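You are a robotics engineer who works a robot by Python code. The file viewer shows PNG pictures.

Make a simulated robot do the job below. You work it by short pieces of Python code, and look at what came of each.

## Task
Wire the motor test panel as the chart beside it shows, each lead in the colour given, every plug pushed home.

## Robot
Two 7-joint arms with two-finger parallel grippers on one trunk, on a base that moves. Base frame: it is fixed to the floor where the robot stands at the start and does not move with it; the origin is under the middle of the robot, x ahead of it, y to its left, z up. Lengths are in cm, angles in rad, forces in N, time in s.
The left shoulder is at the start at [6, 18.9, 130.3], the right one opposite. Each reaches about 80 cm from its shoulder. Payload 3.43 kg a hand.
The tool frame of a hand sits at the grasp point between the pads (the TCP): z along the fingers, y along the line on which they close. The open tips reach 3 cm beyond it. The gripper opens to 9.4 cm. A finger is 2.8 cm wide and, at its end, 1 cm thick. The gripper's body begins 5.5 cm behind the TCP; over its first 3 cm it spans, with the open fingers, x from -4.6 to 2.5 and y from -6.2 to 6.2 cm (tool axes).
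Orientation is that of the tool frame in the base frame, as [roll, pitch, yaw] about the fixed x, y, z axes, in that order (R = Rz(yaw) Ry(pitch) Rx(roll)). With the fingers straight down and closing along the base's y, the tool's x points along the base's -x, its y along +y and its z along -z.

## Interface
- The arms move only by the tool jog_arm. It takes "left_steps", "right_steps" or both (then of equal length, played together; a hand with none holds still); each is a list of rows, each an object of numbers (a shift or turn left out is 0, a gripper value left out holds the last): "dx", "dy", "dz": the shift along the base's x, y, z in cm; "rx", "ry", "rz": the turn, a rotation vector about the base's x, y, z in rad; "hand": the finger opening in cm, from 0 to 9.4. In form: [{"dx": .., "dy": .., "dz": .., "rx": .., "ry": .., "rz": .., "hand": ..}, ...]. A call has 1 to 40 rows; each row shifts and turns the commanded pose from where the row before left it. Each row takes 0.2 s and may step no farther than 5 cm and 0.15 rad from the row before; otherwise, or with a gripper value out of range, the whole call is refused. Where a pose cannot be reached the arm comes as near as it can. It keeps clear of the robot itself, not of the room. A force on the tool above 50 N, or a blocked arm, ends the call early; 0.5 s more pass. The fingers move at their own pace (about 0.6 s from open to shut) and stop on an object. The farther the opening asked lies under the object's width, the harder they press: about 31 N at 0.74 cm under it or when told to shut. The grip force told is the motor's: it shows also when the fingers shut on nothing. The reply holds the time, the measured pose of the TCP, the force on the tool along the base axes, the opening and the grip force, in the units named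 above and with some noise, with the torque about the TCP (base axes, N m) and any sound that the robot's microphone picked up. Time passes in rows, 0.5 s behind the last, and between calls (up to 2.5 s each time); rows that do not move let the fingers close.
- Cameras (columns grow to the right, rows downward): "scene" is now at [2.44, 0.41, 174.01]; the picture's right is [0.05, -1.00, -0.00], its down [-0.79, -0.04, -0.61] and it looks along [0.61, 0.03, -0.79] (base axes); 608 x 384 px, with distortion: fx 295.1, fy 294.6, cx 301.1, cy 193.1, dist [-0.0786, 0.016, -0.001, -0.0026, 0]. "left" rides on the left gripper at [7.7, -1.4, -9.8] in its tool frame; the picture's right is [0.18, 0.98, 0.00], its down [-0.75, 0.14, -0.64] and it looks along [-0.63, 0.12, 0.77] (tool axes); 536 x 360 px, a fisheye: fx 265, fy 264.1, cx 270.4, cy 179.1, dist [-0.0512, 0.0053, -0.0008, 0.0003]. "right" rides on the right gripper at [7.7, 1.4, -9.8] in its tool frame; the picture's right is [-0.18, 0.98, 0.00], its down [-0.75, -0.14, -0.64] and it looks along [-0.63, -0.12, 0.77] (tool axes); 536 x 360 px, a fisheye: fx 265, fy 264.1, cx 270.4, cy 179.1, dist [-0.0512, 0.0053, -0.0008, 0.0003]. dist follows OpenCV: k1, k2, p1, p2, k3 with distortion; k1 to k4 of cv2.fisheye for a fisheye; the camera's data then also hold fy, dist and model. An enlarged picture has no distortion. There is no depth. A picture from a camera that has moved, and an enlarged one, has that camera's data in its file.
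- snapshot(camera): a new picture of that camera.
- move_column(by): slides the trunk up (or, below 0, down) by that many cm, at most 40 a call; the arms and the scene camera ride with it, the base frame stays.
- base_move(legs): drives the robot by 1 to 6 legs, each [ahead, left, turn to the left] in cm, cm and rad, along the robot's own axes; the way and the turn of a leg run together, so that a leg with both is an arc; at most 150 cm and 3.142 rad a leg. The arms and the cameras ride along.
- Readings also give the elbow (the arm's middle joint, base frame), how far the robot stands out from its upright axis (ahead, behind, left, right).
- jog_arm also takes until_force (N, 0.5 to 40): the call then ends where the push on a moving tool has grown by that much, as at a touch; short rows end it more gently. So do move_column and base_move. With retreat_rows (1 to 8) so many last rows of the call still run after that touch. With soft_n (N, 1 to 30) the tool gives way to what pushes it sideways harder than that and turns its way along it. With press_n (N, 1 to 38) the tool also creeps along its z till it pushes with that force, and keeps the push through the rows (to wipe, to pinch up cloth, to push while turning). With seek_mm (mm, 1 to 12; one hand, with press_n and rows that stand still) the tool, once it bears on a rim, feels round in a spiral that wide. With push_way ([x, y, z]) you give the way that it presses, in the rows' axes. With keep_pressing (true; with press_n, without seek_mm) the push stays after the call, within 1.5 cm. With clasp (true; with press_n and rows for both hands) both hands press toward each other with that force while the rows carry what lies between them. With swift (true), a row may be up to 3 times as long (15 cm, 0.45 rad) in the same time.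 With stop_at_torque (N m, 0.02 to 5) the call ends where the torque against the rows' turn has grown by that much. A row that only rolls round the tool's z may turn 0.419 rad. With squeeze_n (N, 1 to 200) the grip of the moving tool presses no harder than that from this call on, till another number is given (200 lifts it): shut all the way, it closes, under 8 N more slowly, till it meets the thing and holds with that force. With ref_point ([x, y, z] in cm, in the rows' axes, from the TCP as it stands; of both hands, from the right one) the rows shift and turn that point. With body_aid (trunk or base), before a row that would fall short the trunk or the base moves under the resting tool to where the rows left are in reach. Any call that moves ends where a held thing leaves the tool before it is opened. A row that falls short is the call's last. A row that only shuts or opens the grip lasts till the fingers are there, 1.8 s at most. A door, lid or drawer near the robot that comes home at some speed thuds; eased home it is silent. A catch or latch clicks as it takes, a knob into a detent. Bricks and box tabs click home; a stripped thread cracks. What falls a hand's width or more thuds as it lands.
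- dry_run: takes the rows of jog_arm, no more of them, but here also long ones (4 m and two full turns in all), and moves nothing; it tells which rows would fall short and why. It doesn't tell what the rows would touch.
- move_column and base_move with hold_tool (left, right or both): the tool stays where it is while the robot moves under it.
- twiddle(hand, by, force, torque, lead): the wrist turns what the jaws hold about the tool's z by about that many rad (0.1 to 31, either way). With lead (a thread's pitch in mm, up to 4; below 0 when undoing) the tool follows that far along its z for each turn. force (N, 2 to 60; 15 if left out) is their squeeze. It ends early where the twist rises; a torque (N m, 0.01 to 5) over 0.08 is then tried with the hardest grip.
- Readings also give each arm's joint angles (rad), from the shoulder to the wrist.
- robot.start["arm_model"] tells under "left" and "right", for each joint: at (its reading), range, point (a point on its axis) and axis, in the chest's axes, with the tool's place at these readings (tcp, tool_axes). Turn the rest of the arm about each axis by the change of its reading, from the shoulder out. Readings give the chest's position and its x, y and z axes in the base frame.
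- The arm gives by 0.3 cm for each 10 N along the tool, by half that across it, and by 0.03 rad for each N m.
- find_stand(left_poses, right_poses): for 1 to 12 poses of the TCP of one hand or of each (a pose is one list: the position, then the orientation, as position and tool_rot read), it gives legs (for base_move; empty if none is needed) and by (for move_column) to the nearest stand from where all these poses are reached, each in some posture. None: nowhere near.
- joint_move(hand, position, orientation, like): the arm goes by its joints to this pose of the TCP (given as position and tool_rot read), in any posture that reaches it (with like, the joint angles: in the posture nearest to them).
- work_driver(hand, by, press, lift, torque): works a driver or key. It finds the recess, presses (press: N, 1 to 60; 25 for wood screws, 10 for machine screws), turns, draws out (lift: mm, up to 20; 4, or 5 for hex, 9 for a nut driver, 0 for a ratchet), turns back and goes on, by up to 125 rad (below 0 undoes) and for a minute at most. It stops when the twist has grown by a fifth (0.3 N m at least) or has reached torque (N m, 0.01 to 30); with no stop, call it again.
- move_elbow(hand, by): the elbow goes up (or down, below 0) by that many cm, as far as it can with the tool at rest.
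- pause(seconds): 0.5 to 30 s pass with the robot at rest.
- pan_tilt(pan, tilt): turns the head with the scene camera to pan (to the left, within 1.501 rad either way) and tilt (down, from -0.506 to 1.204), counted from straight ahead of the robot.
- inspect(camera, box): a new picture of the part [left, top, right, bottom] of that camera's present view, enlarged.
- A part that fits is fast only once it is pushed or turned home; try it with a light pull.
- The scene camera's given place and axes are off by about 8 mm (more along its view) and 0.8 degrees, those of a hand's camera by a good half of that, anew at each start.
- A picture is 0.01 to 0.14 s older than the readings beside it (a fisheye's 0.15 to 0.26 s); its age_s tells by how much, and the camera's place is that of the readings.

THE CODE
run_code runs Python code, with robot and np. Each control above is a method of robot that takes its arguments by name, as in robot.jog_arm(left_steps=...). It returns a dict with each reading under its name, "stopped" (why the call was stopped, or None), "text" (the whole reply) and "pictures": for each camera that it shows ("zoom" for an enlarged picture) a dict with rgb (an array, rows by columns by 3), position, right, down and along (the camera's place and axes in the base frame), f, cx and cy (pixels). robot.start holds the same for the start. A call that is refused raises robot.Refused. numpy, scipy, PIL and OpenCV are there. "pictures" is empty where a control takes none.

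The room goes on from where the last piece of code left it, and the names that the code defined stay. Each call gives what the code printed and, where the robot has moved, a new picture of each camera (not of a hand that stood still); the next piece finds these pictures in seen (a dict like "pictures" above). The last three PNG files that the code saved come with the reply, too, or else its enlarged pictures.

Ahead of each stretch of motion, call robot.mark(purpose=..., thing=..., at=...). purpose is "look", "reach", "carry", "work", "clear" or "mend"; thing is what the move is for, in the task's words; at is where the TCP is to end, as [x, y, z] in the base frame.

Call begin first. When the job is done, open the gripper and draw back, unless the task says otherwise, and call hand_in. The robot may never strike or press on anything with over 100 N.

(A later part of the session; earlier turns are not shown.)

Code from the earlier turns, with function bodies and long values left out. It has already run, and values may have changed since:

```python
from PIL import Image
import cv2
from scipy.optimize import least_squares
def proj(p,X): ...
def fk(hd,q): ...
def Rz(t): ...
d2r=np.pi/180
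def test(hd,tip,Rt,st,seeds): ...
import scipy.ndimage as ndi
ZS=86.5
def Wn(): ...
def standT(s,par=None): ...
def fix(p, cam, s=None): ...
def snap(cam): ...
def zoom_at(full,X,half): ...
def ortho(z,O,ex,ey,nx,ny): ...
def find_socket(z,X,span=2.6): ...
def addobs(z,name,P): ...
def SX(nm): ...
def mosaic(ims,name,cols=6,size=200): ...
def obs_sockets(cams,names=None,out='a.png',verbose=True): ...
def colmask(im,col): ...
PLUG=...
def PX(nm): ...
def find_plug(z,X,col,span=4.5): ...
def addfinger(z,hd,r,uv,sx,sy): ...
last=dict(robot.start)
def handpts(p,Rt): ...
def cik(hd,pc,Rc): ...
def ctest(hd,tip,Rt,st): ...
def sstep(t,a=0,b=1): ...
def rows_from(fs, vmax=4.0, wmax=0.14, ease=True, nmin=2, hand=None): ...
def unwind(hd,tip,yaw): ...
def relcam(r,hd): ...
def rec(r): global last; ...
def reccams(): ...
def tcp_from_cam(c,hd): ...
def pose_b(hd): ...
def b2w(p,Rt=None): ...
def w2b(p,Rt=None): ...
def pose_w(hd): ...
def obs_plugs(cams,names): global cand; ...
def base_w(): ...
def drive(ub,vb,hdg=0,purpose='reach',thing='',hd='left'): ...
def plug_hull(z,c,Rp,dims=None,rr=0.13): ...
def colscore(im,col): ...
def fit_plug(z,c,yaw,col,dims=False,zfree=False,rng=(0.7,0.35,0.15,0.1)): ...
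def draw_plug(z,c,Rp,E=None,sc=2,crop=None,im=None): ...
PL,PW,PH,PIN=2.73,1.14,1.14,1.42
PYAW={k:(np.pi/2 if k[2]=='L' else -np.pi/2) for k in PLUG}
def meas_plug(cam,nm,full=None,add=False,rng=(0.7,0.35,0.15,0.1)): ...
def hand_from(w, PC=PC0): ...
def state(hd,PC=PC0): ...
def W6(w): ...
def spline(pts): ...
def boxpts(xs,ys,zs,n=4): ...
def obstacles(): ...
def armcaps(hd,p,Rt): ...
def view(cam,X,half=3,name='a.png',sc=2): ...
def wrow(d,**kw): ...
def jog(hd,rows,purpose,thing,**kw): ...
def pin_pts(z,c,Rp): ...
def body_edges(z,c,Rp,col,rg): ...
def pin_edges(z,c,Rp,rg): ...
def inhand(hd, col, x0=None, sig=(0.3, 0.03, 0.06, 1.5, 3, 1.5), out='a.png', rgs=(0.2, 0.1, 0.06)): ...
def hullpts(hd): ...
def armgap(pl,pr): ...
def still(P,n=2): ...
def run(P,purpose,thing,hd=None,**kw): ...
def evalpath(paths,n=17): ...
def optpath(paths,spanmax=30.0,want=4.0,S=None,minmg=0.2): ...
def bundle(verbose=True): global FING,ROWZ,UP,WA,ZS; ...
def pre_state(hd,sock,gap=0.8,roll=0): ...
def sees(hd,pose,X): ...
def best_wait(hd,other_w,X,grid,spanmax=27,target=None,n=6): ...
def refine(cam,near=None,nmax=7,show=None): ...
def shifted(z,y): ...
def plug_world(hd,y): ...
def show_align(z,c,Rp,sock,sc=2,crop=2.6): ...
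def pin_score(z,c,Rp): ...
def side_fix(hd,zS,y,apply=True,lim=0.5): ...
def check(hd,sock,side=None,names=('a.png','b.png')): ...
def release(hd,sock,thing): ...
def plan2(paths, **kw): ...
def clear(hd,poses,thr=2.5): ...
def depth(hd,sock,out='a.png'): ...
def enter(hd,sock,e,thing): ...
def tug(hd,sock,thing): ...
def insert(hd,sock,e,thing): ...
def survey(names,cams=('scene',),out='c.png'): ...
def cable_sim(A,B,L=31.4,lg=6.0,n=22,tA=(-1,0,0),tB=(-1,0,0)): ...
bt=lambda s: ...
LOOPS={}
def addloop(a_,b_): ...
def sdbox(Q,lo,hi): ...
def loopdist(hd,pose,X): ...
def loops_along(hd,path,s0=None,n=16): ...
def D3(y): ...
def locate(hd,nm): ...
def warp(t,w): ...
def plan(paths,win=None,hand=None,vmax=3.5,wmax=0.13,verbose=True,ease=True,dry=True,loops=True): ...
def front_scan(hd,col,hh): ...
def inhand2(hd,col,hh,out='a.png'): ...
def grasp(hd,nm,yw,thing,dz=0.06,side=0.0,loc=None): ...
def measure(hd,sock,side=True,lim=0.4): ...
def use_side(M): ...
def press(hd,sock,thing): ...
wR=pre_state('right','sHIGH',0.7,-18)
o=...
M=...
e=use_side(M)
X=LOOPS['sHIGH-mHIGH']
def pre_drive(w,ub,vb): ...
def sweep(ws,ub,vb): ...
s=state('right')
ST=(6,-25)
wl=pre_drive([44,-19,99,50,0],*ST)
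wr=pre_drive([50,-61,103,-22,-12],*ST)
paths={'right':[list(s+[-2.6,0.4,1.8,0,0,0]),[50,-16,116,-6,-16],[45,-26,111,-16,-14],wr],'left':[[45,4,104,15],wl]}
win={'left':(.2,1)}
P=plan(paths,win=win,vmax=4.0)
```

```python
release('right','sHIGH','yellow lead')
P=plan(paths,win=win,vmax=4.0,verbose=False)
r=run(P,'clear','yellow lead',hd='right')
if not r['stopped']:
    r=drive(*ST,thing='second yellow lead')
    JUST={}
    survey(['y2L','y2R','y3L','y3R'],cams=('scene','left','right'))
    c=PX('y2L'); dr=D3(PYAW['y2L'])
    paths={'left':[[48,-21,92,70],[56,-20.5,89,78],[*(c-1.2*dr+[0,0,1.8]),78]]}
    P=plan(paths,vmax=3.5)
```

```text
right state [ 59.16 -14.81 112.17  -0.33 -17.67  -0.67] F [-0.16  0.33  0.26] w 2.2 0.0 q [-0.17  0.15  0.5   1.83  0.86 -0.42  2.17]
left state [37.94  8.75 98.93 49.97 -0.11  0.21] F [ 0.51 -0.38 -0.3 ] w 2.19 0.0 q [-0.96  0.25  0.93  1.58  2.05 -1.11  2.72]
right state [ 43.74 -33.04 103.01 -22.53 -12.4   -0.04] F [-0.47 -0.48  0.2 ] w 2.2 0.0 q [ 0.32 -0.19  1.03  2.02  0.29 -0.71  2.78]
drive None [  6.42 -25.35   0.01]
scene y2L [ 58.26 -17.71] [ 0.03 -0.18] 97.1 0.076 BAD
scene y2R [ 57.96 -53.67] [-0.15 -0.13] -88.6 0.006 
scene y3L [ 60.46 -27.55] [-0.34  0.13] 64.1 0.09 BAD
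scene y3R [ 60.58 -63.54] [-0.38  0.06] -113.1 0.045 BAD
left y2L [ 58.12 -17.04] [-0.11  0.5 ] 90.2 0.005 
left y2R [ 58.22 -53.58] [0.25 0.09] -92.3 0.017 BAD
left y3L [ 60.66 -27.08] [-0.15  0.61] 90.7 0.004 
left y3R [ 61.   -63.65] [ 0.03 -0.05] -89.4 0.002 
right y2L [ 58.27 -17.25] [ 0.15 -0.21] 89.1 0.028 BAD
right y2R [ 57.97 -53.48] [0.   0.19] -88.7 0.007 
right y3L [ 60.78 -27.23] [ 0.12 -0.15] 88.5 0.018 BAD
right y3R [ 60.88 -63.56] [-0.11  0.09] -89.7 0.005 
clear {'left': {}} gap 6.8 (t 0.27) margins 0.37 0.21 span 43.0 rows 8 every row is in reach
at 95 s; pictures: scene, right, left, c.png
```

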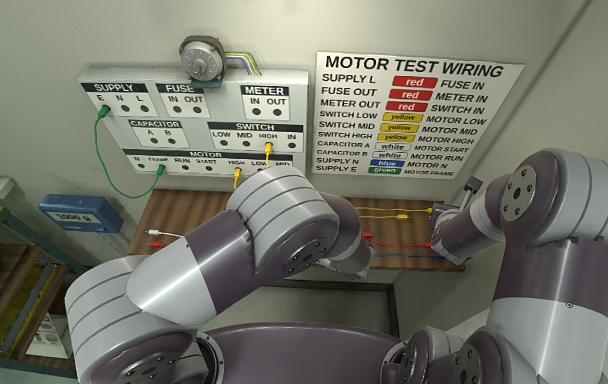

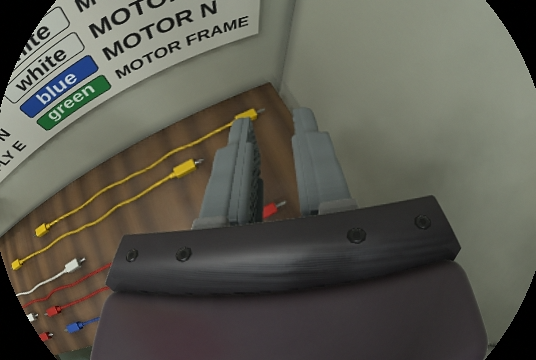

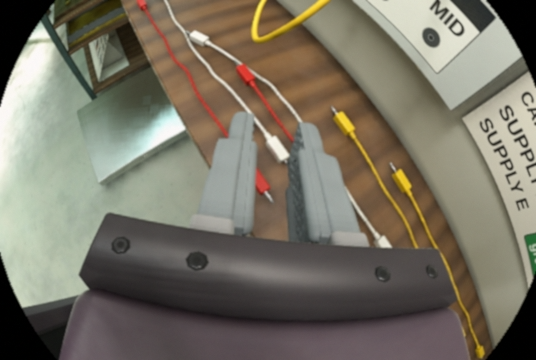

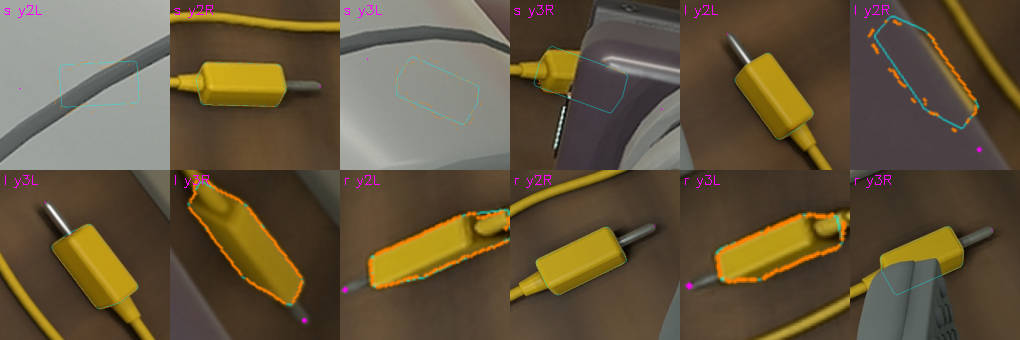

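```python
PLUG['y2L']=(58.22,-17.5); PLUG['y3L']=(60.75,-27.6); c=PX('y2L')
paths={'left':[[48,-21,92,70],[56,-20.5,89,78],[*(c-1.2*dr+[0,0,1.8]),78]]}
P=plan(paths,vmax=3.5)
if P['ok']:
    r=run(still(P),'reach','second yellow lead')
    loc=locate('left','y2L'); Image.fromarray(loc[2]).resize((500,500)).save('b.png')
    if np.linalg.norm(loc[0]-c)<0.6: _=grasp('left','y2L',79,'second yellow lead',loc=loc)
```

```text
clear {'left': {}} gap 6.8 (t 0.27) margins 0.37 0.21 span 42.6 rows 8 every row is in reach
left state [ 58.48 -18.94  88.32  78.14   0.08   0.11] F [ 0.29  0.23 -0.15] w 2.19 0.1 q [-0.65  1.24  0.42  0.67  2.29 -1.42  2.41]
y2L [ 58.45 -17.51  86.52] moved [ 0.23 -0.01] 81.9 0.02
clear {'left': {'body/wall': 2.4}} gap 13.3 (t 0.00) margins 0.58 0.20 span 44.4 rows 4 every row
left state [ 58.29 -17.74  86.58  78.48   0.26   0.06] F [ 0.13  0.41 -0.26] w 2.19 0.0 q [-0.63  1.27  0.43  0.67  2.28 -1.4   2.44]
left state [ 58.25 -17.82  86.48  78.6    0.09  -0.41] F [ 0.12 -0.12  0.23] w 1.1 30.7 q [-0.62  1.26  0.44  0.67  2.28 -1.39  2.44]
left in hand [ 0.36 -0.03 -0.01  0.54  1.74 -0.98] tip off [ 0.36 -0.08  0.08]
at 100 s; pictures: scene, left, b.png, a.png
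```

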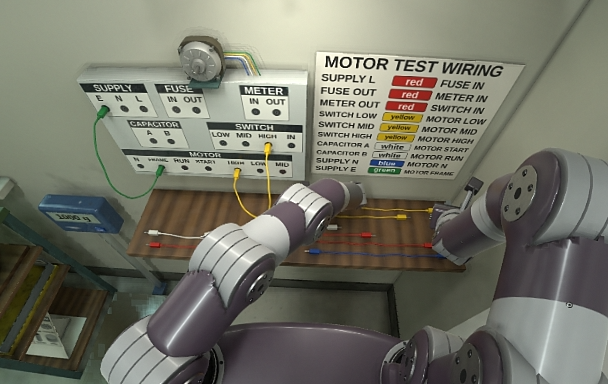

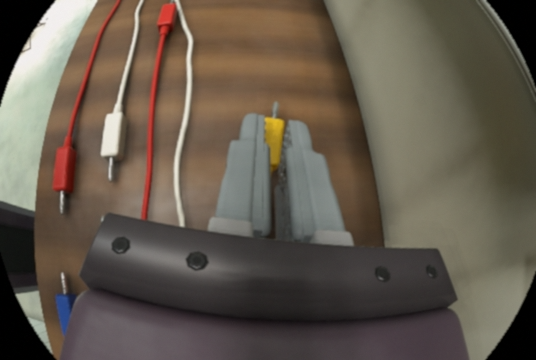

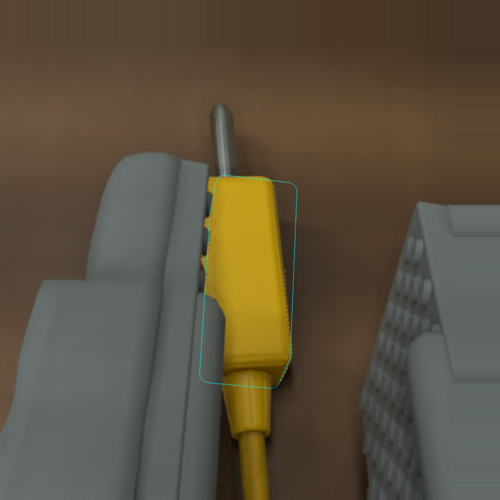

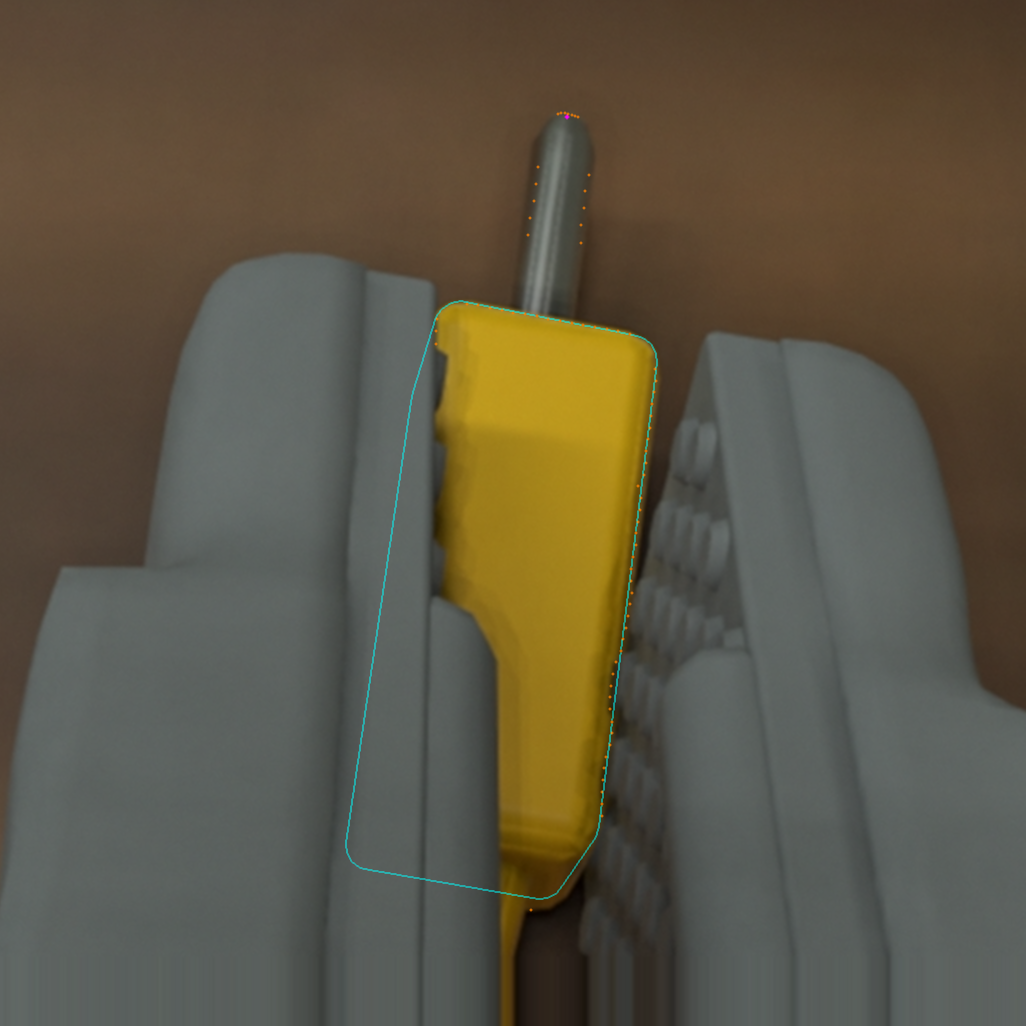

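```python
def finger_mask(z):
    hd=z['cam']; H,Wd=z['rgb'].shape[:2]; m=np.zeros((H,Wd),np.uint8)
    if hd=='scene': return m
    p,Rt=b2w(*tcp_from_cam(z['raw'],hd)); w=last[hd+'_width']/2
    for sg in(-1,1):
        for ys,zs_ in[((w-0.02,w+1.1),(-5,3.05)),((w-0.2,w+2),(-5,0.9))]:
            V=boxpts((-1.45,1.45),(sg*ys[0],sg*ys[1]),zs_,2); uv=proj(z,p+V@Rt.T); cv2.fillConvexPoly(m,cv2.convexHull(uv.astype(np.int32)),1)
    return cv2.dilate(m,np.ones((5,5),np.uint8))
def locate(hd,nm,rgs=(0.7,0.4,0.2,0.1,0.07)):
    z=view(hd,PX(nm),3,None); mk=finger_mask(z); x=np.r_[PLUG[nm],PYAW[nm]]; x0=x.copy(); C=lambda x:np.r_[x[:2],ZS+PH/2]
    for rg in rgs:
        E,ppc=body_edges(z,C(x),Rz(x[2]),nm[0],rg); I=np.clip(np.round(E).astype(int),0,np.array(mk.shape[::-1])-1); E=E[mk[I[:,1],I[:,0]]==0]
        def res(y):
            uv,H=plug_hull(z,C(y),Rz(y[2])); return (E@H.equations[:,:2].T+H.equations[:,2]).max(1)/ppc
        s=least_squares(res,x,loss='cauchy',f_scale=max(0.02,rg/4)); x=s.x
    e=np.median(np.abs(s.fun)); print(nm,C(x),'moved',(x-x0)[:2],round(x[2]/d2r,1),round(e,3),len(E))
    im=draw_plug(z,C(x),Rz(x[2]),E,crop=3.5); Image.fromarray(im).resize((500,500)).save('b.png')
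    global LOCOK; LOCOK=e<0.02 and len(E)>55
    if LOCOK: PLUG[nm]=tuple(x[:2]); PYAW[nm]=x[2]
    return C(x),x[2],im
m=meas_plug('right','y2R'); print(m[:3]); cR=PX('y2R'); drR=D3(PYAW['y2R'])
paths={'left':[[58,-18.5,89.3,76],[55,-21,90.5,48],[53,-22.3,90.5,24]],
       'right':[[53,-61,96,-45,-5],[57,-57,91,-72],[*(cR-0.3*drR+[-0.15,0,2.2]),-80]]}
P=plan(paths,win={'left':(0,.7),'right':(.1,1)},vmax=3.0,wmax=0.12)
if P['ok']:
    r=run(still(P),'reach','second yellow lead',hd='right')
    loc=locate('right','y2R')
```

```text
(array([ 57.83, -53.47,  86.52]), np.float64(-1.5412883000113708), np.float64(0.006290916942732895))
clear {'left': {}, 'right': {}} gap 3.0 (t 0.47) margins 0.30 0.20 span 44.2 rows 13 every row is in reach
left state [ 52.86 -22.1   90.68  24.32   0.08   0.45] F [-0.27  0.25 -0.42] w 1.1 30.6 q [-0.81  0.44  1.09  1.35  1.41 -0.9   2.83]
right state [ 57.73 -53.    88.57 -79.95   0.14  -0.18] F [ 0.15  0.35 -0.27] w 2.2 0.1 q [-0.22  0.86  0.68  1.16  1.9  -1.05  2.62]
y2R [ 57.73 -53.23  86.52] moved [-0.23  0.25] -67.9 0.013 88
at 103 s; pictures: scene, right, left, b.png
```

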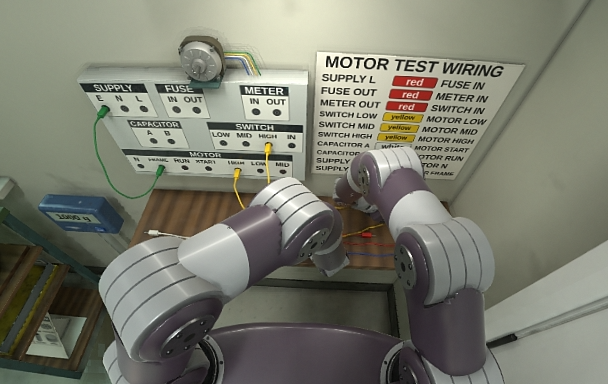

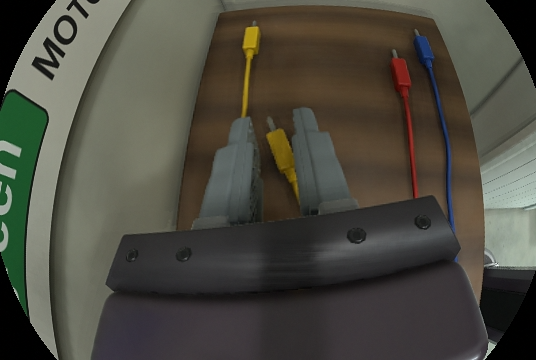

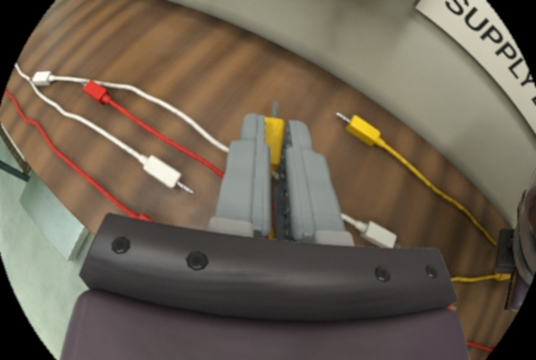

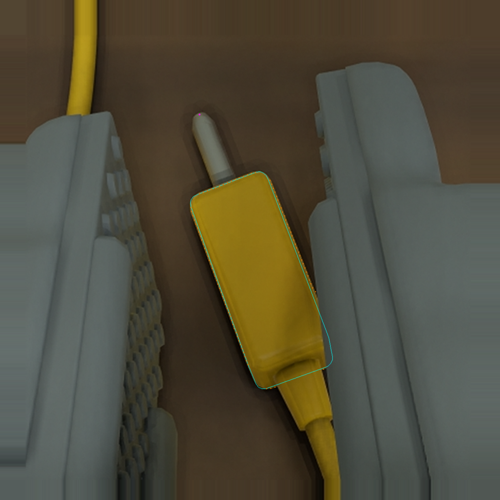

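```python
_=grasp('right','y2R',-74,'second yellow lead',loc=loc)
wR=pre_state('right','mLOW',0.7,0); print(wR)
o=best_wait('left',wR,SX('mLOW'),[(49,52,55),(4,7,10),(112,116,119),(5,15,25),(5,15,25)],target=pre_state('left','sLOW',4,22),n=4)
for ro in(15,20,25,30): print(ro,armcaps('left',*hand_from(pre_state('left','sLOW',0,ro)))[1])
```

```text
clear {'right': {}} gap 2.0 (t 1.00) margins 0.30 0.48 span 28.9 rows 3 every row
right state [ 57.83 -53.33  86.75 -74.1   -0.15   0.18] F [-0.05 -0.   -0.41] w 2.2 0.0 q [-0.21  0.87  0.73  1.16  1.77 -0.99  2.69]
right state [ 57.97 -53.4   86.8  -74.11  -0.09   0.19] F [-0.17 -0.11  1.35] w 1.1 31.5 q [-0.21  0.87  0.73  1.16  1.77 -0.99  2.68]
right in hand [-0.08 -0.   -0.25 -1.34  1.69 -0.41] tip off [-0.08 -0.02 -0.17]
[ 56.98 -11.73 102.68   0.29   0.    -1.19]
8.7 (55, 10, 112, 5, 25) 6.8 0.35 True [503. 161.]
8.5 (55, 10, 112, 15, 15) 6.4 0.33 True [480. 205.]
8.4 (55, 4, 119, 5, 15) 5.7 0.24 True [411. 180.]
8.4 (55, 7, 116, 5, 25) 6.4 0.27 True [468. 170.]
15 0.32556606550528455
20 0.34593256826412677
25 0.3667887266148644
30 0.37323956569774586
at 106 s; pictures: scene, right, a.png
```

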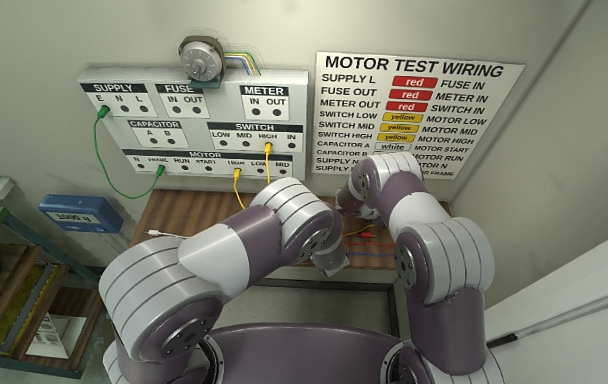

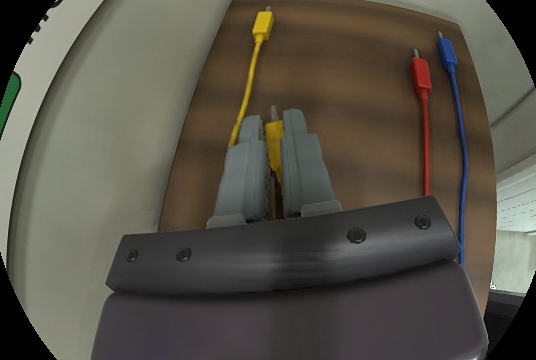

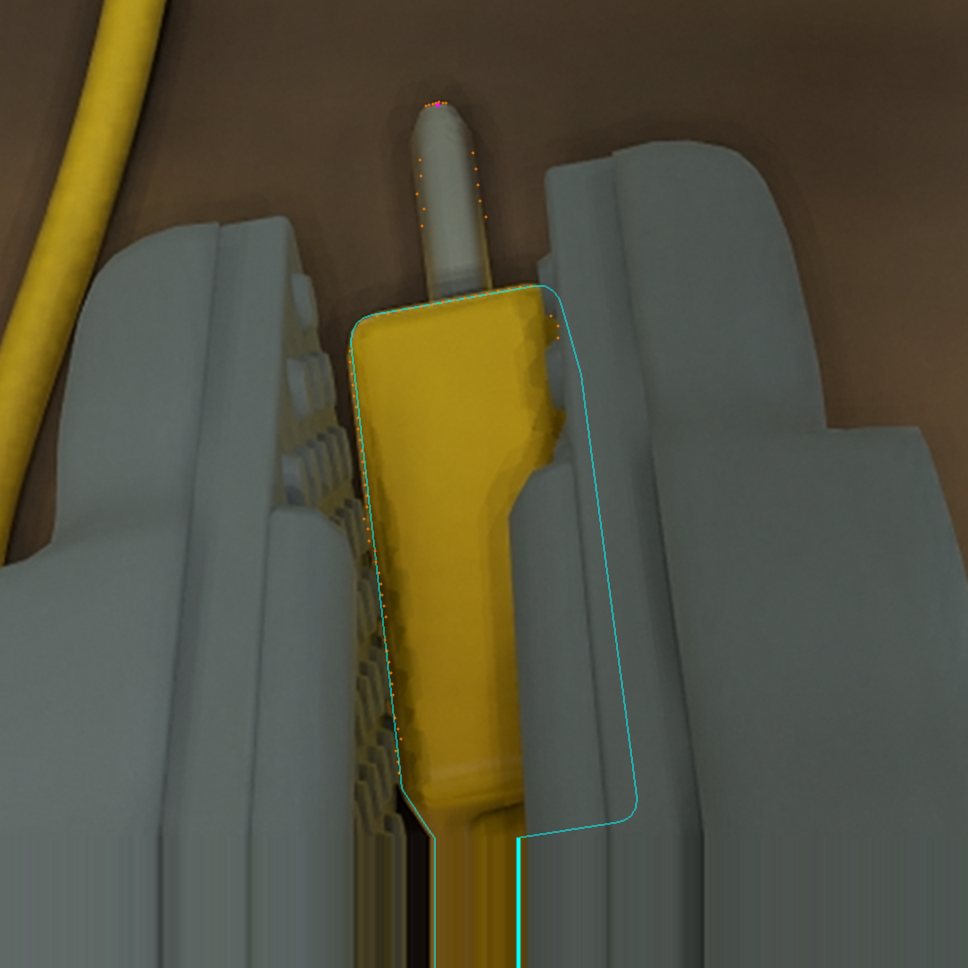

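```python
paths={'left':[[52,-21.5,92,20,2],[48,-20,96,12,8],[43.5,-13,101,8,14],[43.5,-1,107,10,20],[50,6.5,113,8,22],[54,7,115,7,22]],
       'right':[[57.8,-53.8,90.3,-72],[57,-51,95,-38],[50,-38,100,-8],[43.5,-22,102.5,0],[44,-11.7,103,0],list(wR)]}
P=plan(paths,vmax=3.6,wmax=0.12)
```

```text
clear {'left': {}, 'right': {'fing/panel': 2.3}} gap 2.4 (t 0.00) margins 0.08 0.08 span 30.0 rows 21 every row is in reach
  loop right sHIGH-mHIGH . . . . . . . . . . . . . . f-0.0 b0.4
at 106 s; pictures: scene
```

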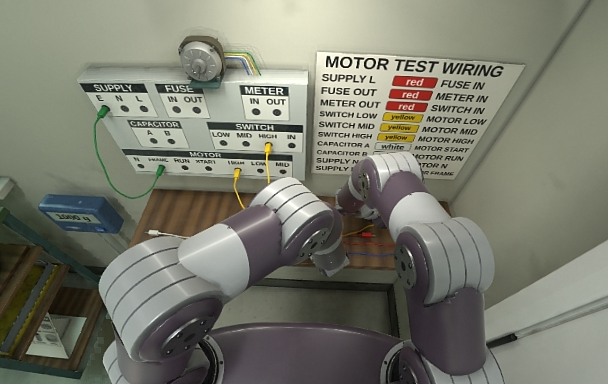

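```python
def showloops(cam,X,half,name):
    z=view(cam,X,half,None)
    if z is None: return
    im=cv2.resize(z['rgb'],None,fx=1.6,fy=1.6)
    for nm,Xl in LOOPS.items():
        if ((Xl-z['position'])@z['along']>1).all(): cv2.polylines(im,[np.clip(proj(z,Xl)*1.6,-5000,5000).astype(np.int32)],False,(255,0,255),1)
    Image.fromarray(im).save(name)
showloops('scene',[54,-10,106],14,'a.png')
paths={'left':[[52,-21.5,92,20,2],[48,-20,96,12,9],[43.5,-14,101,9,16],[43.5,-2,107,12,22],[47,5,112,10,22],[53,7,114.5,7,22],[54,7,115,7,22]],
       'right':[[57.8,-53.8,90.3,-72],[57,-51,95,-38],[49,-37,100,-8],[42.5,-21,103,0],[42.5,-11.2,103.3,0],[50,-11.4,103,0],list(wR)]}
P=plan(paths,vmax=3.6,wmax=0.12)
sp=spline([state('right')]+paths['right']); print(np.array([sp(t)[:3] for t in np.linspace(.55,1,10)]))
```

```text
clear {'left': {}, 'right': {'fing/panel': 2.3}} gap 1.5 (t 0.63) margins 0.06 0.08 span 29.9 rows 22 every row is in reach
  loop right sHIGH-mHIGH . . . . . . . . . . . . . . . b0.4
[[ 44.59 -25.43 102.05]
 [ 43.58 -22.03 102.55]
 [ 42.99 -19.01 102.88]
 [ 42.87 -16.44 103.08]
 [ 43.31 -14.38 103.17]
 [ 44.38 -12.88 103.17]
 [ 46.15 -11.99 103.13]
 [ 48.76 -11.59 103.04]
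 [ 52.33 -11.55 102.89]
 [ 56.98 -11.73 102.68]]
at 106 s; pictures: scene, a.png
```

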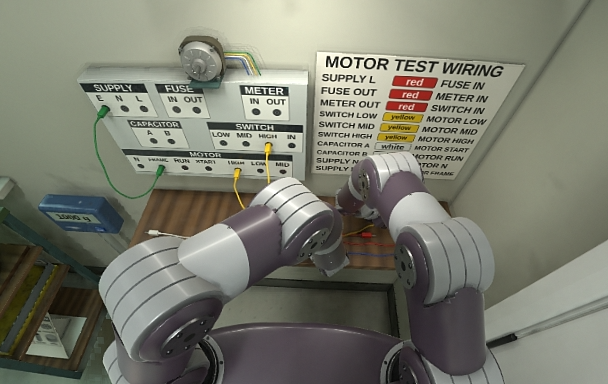

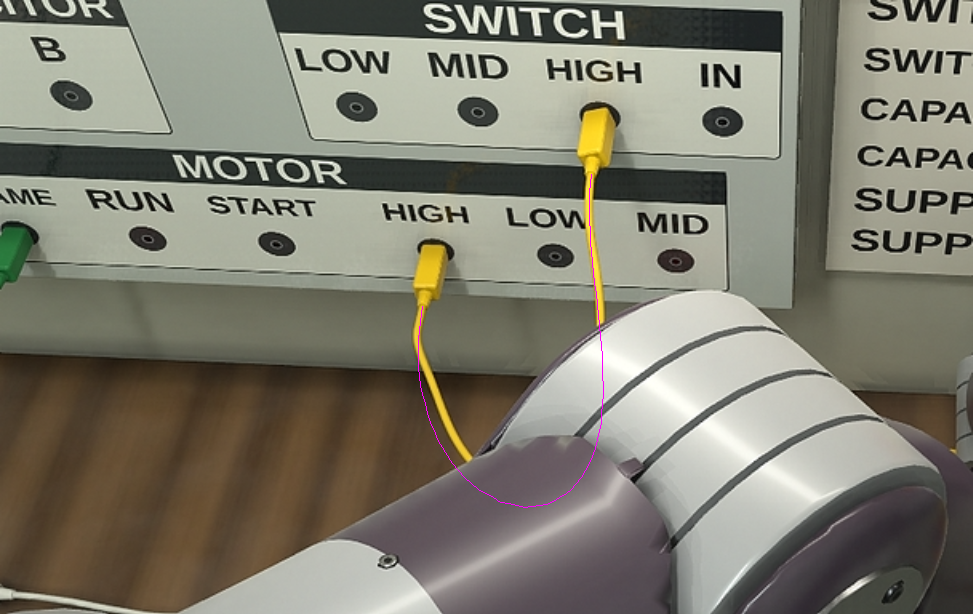

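```python
paths['left']=[[52,-21.5,92,20,2],[48,-20,96,12,9],[43.5,-12.5,101,9,16],[44,1.5,107,12,22],[48,9,112,10,22],[53,8,114.5,7,22],[54,7.5,115,7,22]]
P=plan(paths,vmax=3.6,wmax=0.12)
if P['ok'] and P['span']<30.6:
    r=run(still(P),'carry','yellow lead to MOTOR LOW',hd='right')
    M=measure('right','mLOW')
```

```text
clear {'left': {}, 'right': {'fing/panel': 2.3}} gap 2.4 (t 0.00) margins 0.08 0.08 span 30.0 rows 22 every row is in reach
  loop right sHIGH-mHIGH . . . . . . . . . . . . . . . b0.4
left state [ 54.03   7.44 114.91   6.99  21.69  -0.17] F [-0.02 -0.03 -0.08] w 1.1 30.8 q [ 0.24 -0.16  0.5   2.19  0.27 -0.4   2.51]
right state [ 57.14 -11.75 102.62   0.33  -0.24  -0.98] F [ 0.22  0.28 -0.24] w 1.09 30.9 q [-0.89  0.38  0.8   1.32  1.5  -0.68  2.29]
right refined ['mLOW', 'sLOW', 'mSTART', 'mRUN', 'mN'] [-0.06  0.13  0.02] [-0.15  0.    0.11] rms 0.005
right in hand [-0.07 -0.   -0.25 -1.19  4.54 -0.17] tip off [-0.08 -0.01 -0.03]
left refined ['mLOW', 'mMID', 'sMID', 'sLOW', 'mSTART', 'cB'] [ 0.07  0.4  -0.01] [-0.19 -0.02 -0.03] rms 0.015
side view: shift along ray 0.10 ->  [ 0.05  0.01 -0.09] score 0.29 0.24
tip-socket [-0.6   0.1   0.11]
at 111 s; pictures: scene, right, left, a.png
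```

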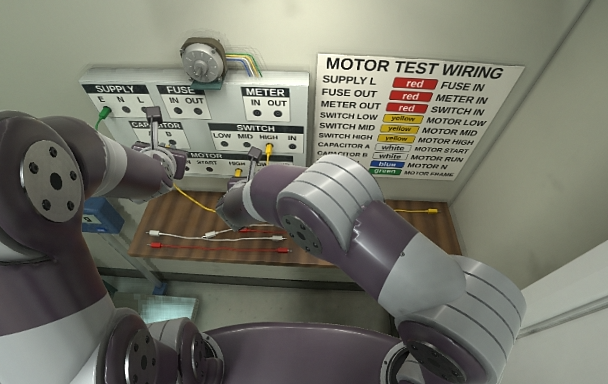

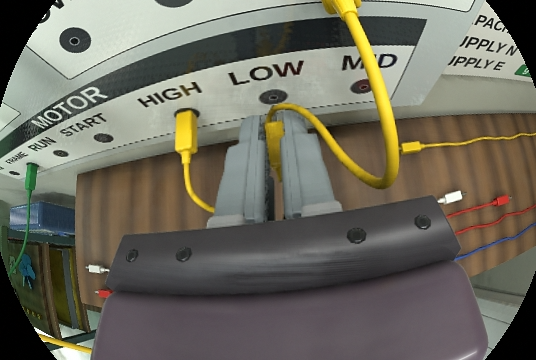

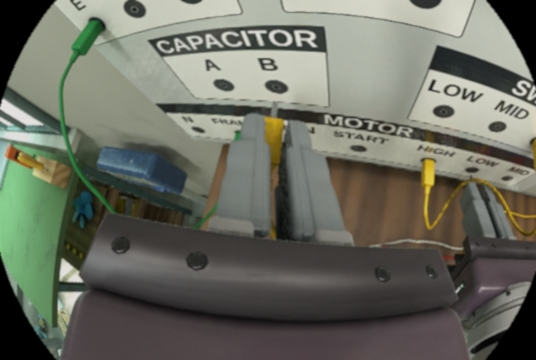

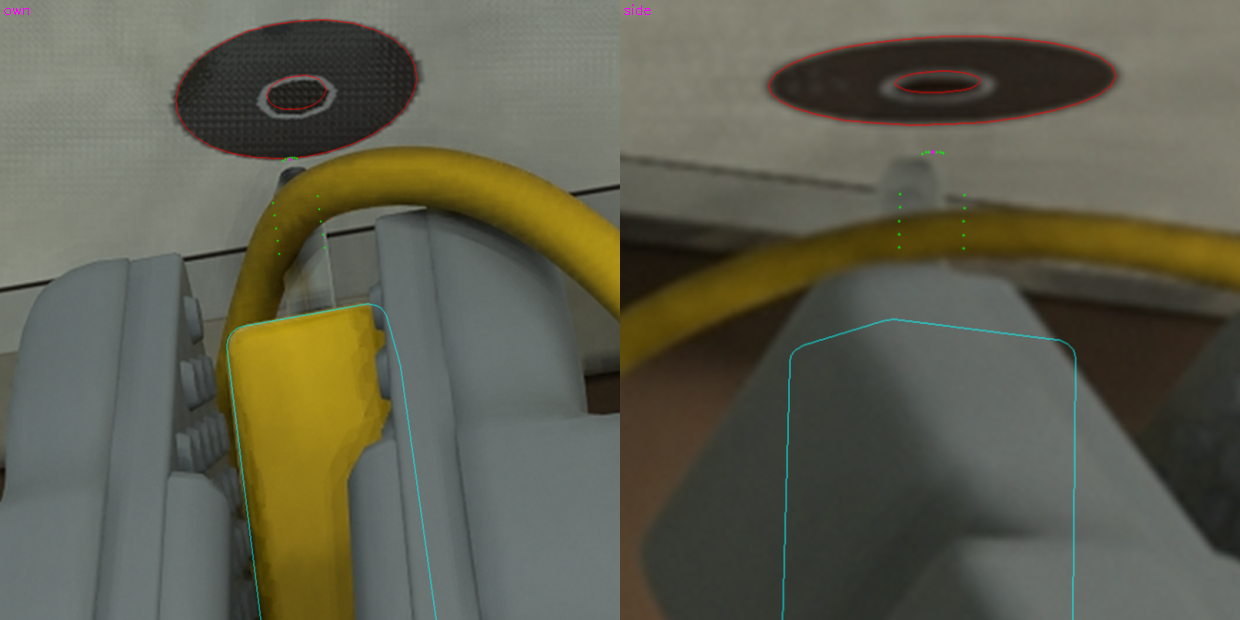

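```python
s=state('right')
P=plan({'right':[[50,-11.8,102.5,0],[43,-11.8,102.8,0]]},vmax=2.2)
if P['ok']:
    r=run(still(P,3),'mend','yellow lead: free the pin from the HIGH loop')
    fS=snap('scene'); fR=snap('right'); fL=snap('left')
    showloops('scene',[52,-11,104],12,'a.png'); showloops('right',[50,-11,104],9,'b.png'); showloops('left',[50,-11,104],10,'c.png')
```

```text
clear {'right': {'fing/panel': 2.2}} gap 6.2 (t 0.00) margins 0.25 0.49 span 25.1 rows 8 every row is in reach
  loop right sHIGH-mHIGH b0.2 . . . . . . . . . . . . . . .
right state [ 42.72 -11.62 102.74  -0.01  -0.12  -0.25] F [-0.15  0.41  0.17] w 1.09 31.2 q [-1.23  0.14  0.93  1.56  1.63 -0.88  2.5 ]
at 114 s; pictures: scene, right, a.png, b.png, c.png
```

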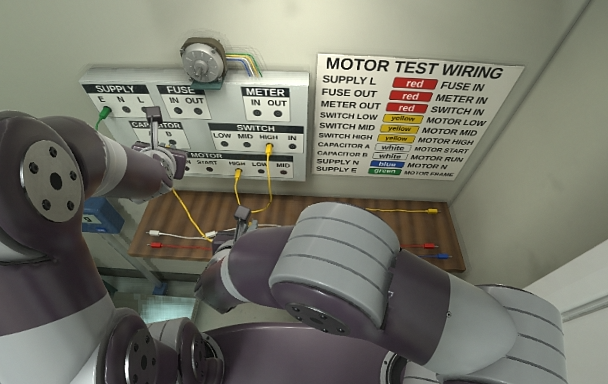

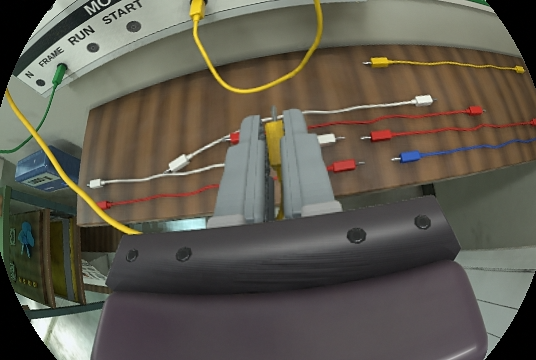

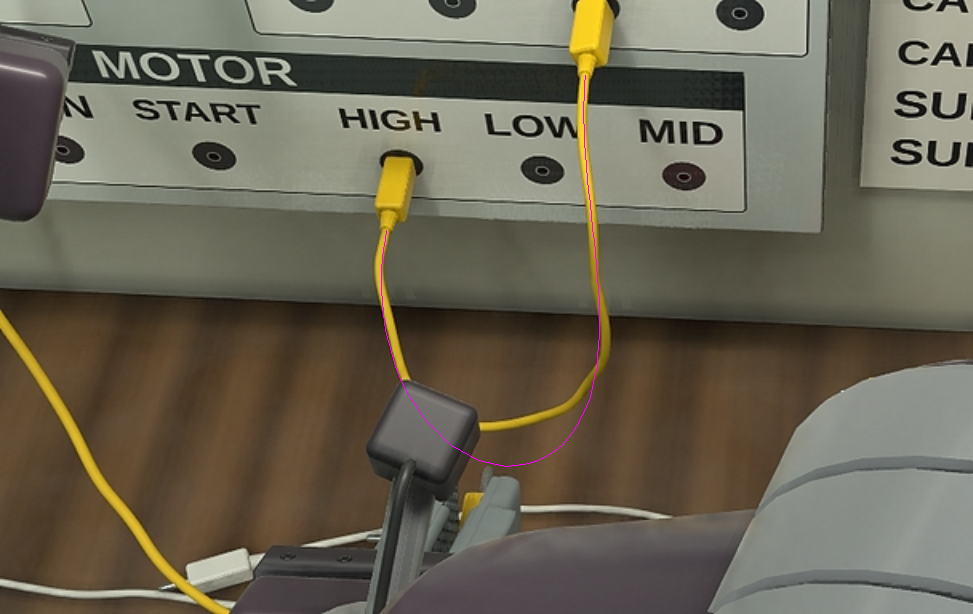

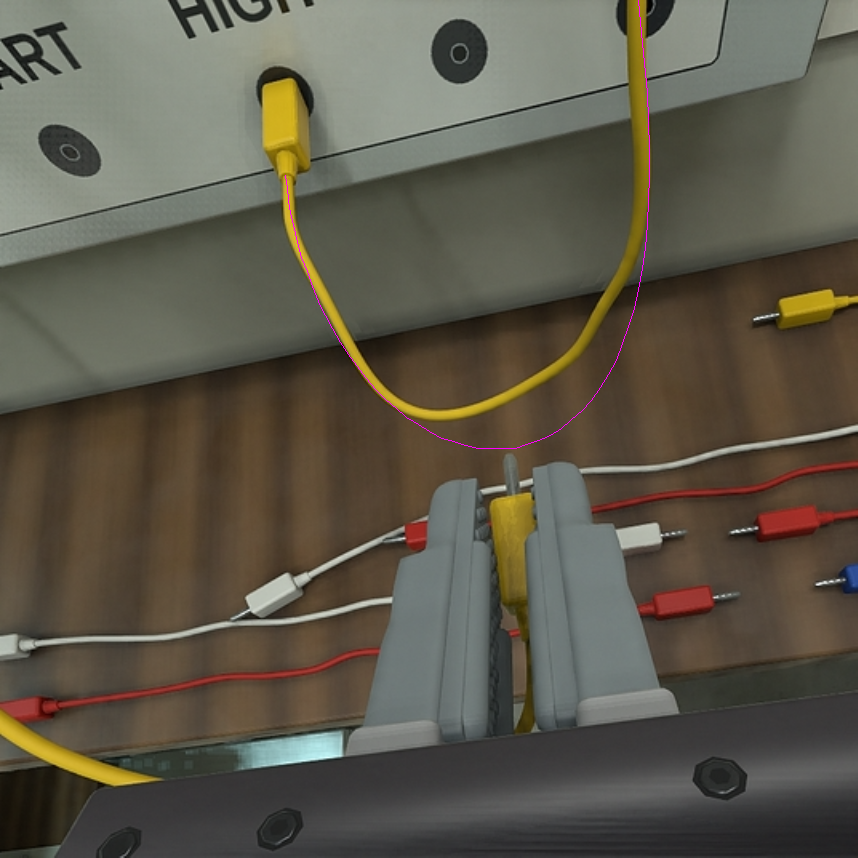

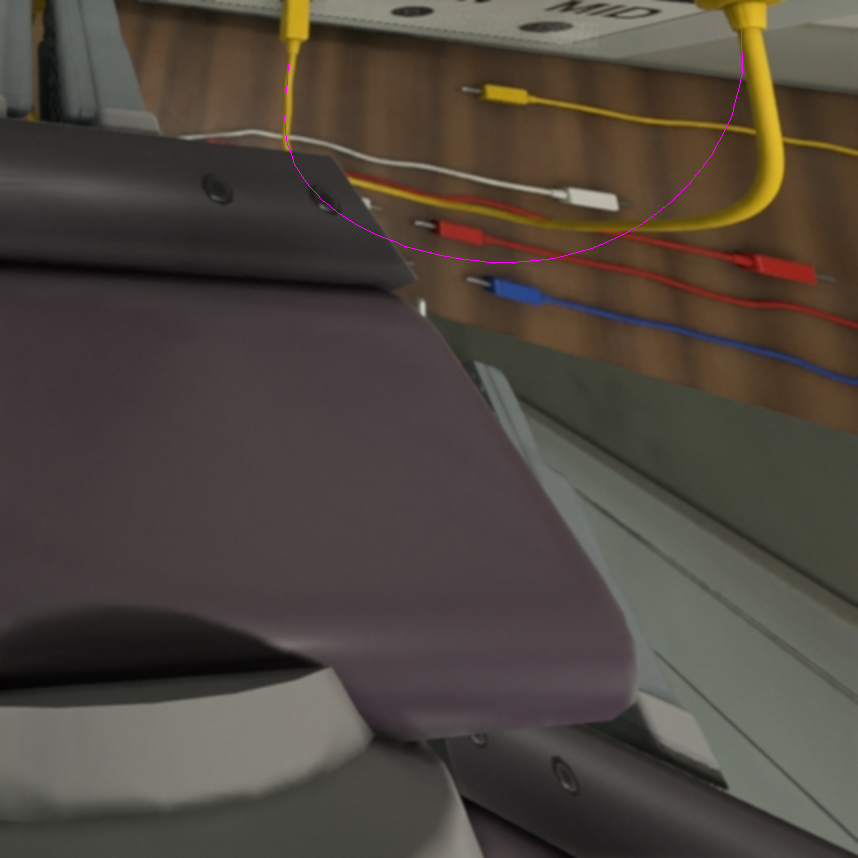

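```python
from scipy.interpolate import CubicSpline
def cabmask(im,col):
    f=cv2.GaussianBlur(im.astype(np.float32),(0,0),0.6); r,g,b=f[...,0]+1,f[...,1]+1,f[...,2]+1
    if col=='y': return (b<0.45*g)&(g>0.66*r)&(r>60)
    if col=='w': return (b>0.75*r)&(f.mean(2)>120)&(f.mean(2)>1.12*cv2.medianBlur(im.astype(np.uint8),21).mean(2))
    return colmask(im,col)
def fitloop(nm,col,cams=('scene','left','right'),half=13,out='a.png',X0=None,zs=None):
    X0=LOOPS[nm] if X0 is None else X0; n=13; t=np.linspace(0,1,n); C0=X0[np.round(t*(len(X0)-1)).astype(int)]; tt=np.linspace(0,1,70)
    Z=zs or [z for z in [zoom_at(snap(c),X0.mean(0),half) for c in cams] if z is not None]
    DT=[ndi.distance_transform_edt(~cabmask(z['rgb'],col)) for z in Z]
    def curve(x): return CubicSpline(t,np.r_[C0[:1],x.reshape(-1,3),C0[-1:]],bc_type=((1,[-31.4,0,0]),(1,[31.4,0,0])))
    def res(x,s):
        cs=curve(x); X=cs(tt); out=[]
        for z,D in zip(Z,DT):
            dep=(X-z['position'])@z['along']; uv=proj(z,X); H,Wd=D.shape; ok=(uv[:,0]>1)&(uv[:,0]<Wd-2)&(uv[:,1]>1)&(uv[:,1]<H-2)&(dep>1)
            d=ndi.map_coordinates(D,[uv[:,1],uv[:,0]],order=1,mode='nearest')*np.abs(dep)/z['f']; d=np.where(ok,d,0)
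            out.append(s*d/np.sqrt(s*s+d*d)/0.25)
        sp=np.linalg.norm(cs(tt,1),axis=1); out.append((sp-31.4)/3.0); out.append((cs(tt,2)/31.4**2).ravel()*1.2); out.append((x-C0[1:-1].ravel())/8)
        return np.concatenate(out)
    x=C0[1:-1].ravel()
    for s in(1.5,0.6,0.25): x=least_squares(res,x,args=(s,),max_nfev=40,diff_step=None).x
    X=curve(x)(tt); LOOPS[nm]=X; ims=[]
    for z in Z:
        im=z['rgb'].copy()
        if ((X-z['position'])@z['along']>1).all(): cv2.polylines(im,[np.clip(proj(z,X),-5000,5000).astype(np.int32)],False,(255,0,255),1)
        ims.append((z['cam'],im))
    if out: mosaic(ims,out,cols=3,size=430)
    print(nm,X[::7].round(1).tolist()); return X
X=fitloop('sHIGH-mHIGH','y')
```

```text
sHIGH-mHIGH [[56.7, -14.7, 112.1], [53.6, -15.1, 111.8], [51.2, -15.6, 109.9], [50.2, -15.6, 106.9], [49.9, -15.4, 103.7], [50.0, -14.2, 100.8], [50.2, -11.9, 98.6], [50.6, -8.9, 97.9], [52.0, -6.7, 99.5], [54.2, -5.9, 101.6]]
at 114 s; pictures: a.png
```

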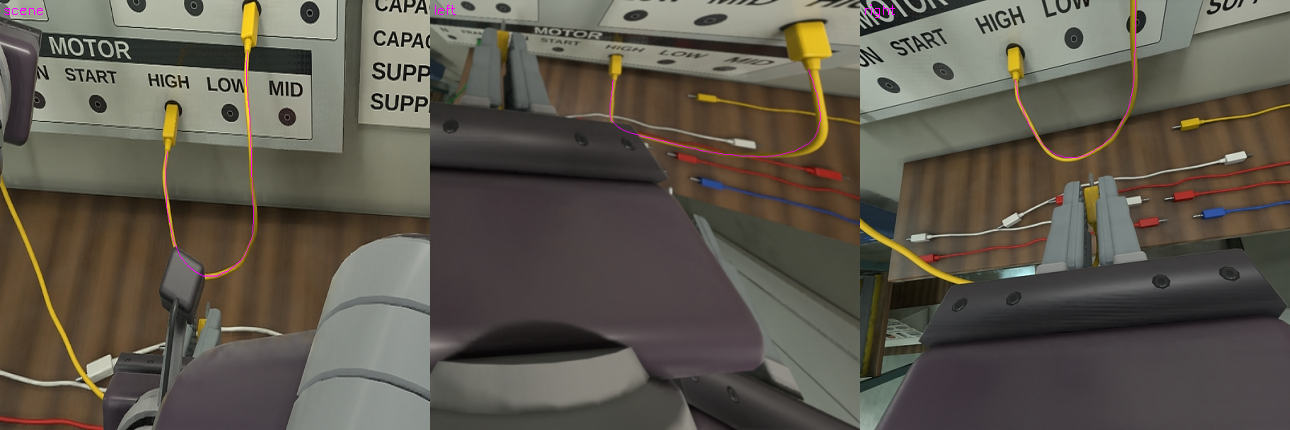

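```python
_=inhand2('right','y',-0.25,out=None); wR=pre_state('right','mLOW',0.7,0)
P=plan({'right':[[46,-11,104,0],[52,-11.1,103.8,0]]},vmax=2.5)
if P['ok']:
    r=run(still(P,1),'carry','yellow lead to MOTOR LOW')
    z=view('right',[55,-11.5,103],7)
```

```text
right in hand [-0.07 -0.   -0.25 -1.27  1.51 -0.24] tip off [-0.07 -0.01 -0.17]
clear {'right': {}} gap 5.8 (t 0.90) margins 0.25 0.49 span 25.1 rows 6 every row is in reach
right state [ 51.89 -11.15 103.82   0.01   0.41   0.14] F [-0.38 -0.19 -0.1 ] w 1.09 30.9 q [-1.    0.26  0.85  1.41  1.53 -0.77  2.37]
at 115 s; pictures: scene, right, a.png
```

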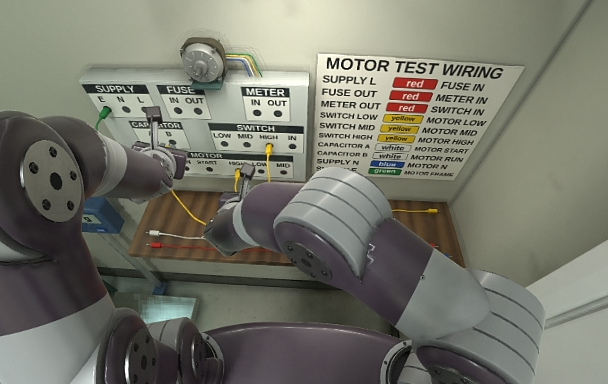

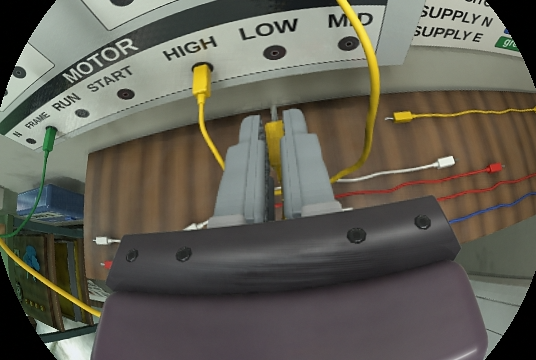

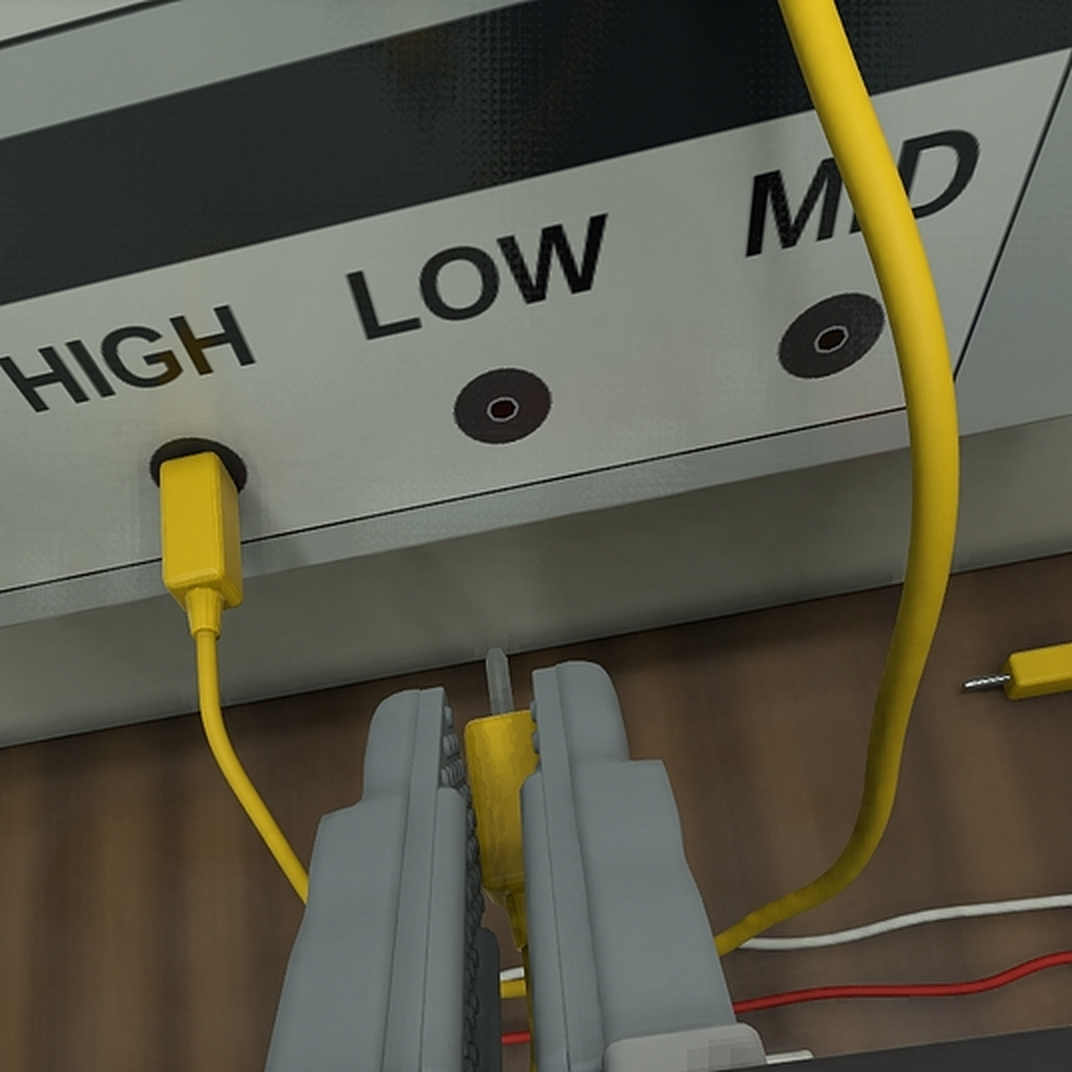

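```python
P=plan({'right':[[54.5,-11.6,103,0.1,0,-0.8],list(wR)]},vmax=2.2,dry=False)
if P['ok']:
    r=run(still(P),'carry','yellow lead to MOTOR LOW')
    M=measure('right','mLOW')
```

```text
clear {'right': {'fing/panel': 2.3}} gap 6.0 (t 0.00) margins 0.25 0.61 span 22.7 rows 4 every row
  loop right sHIGH-mHIGH . . . . . . . . . . . . . b0.4 b0.1 b-0.2
right state [ 57.28 -11.8  102.86   0.17  -0.13  -1.04] F [ 0.28  0.32 -0.04] w 1.09 30.4 q [-0.88  0.37  0.8   1.31  1.51 -0.68  2.28]
right refined ['sLOW', 'mSTART', 'mRUN'] [-0.13  0.05 -0.15] [-0.05  0.02  0.03] rms 0.007
right in hand [-0.07 -0.01 -0.25 -1.92  1.61 -0.13] tip off [-0.07 -0.01 -0.17]
left refined ['mLOW', 'mMID', 'sMID', 'sLOW', 'mSTART', 'cB'] [ 0.01  0.18 -0.03] [-0.17 -0.02 -0.03] rms 0.013
side view: shift along ray 0.18 ->  [ 0.09  0.01 -0.15] score 0.45 0.29
tip-socket [-0.53 -0.02  0.03]
at 117 s; pictures: scene, right, a.png
```

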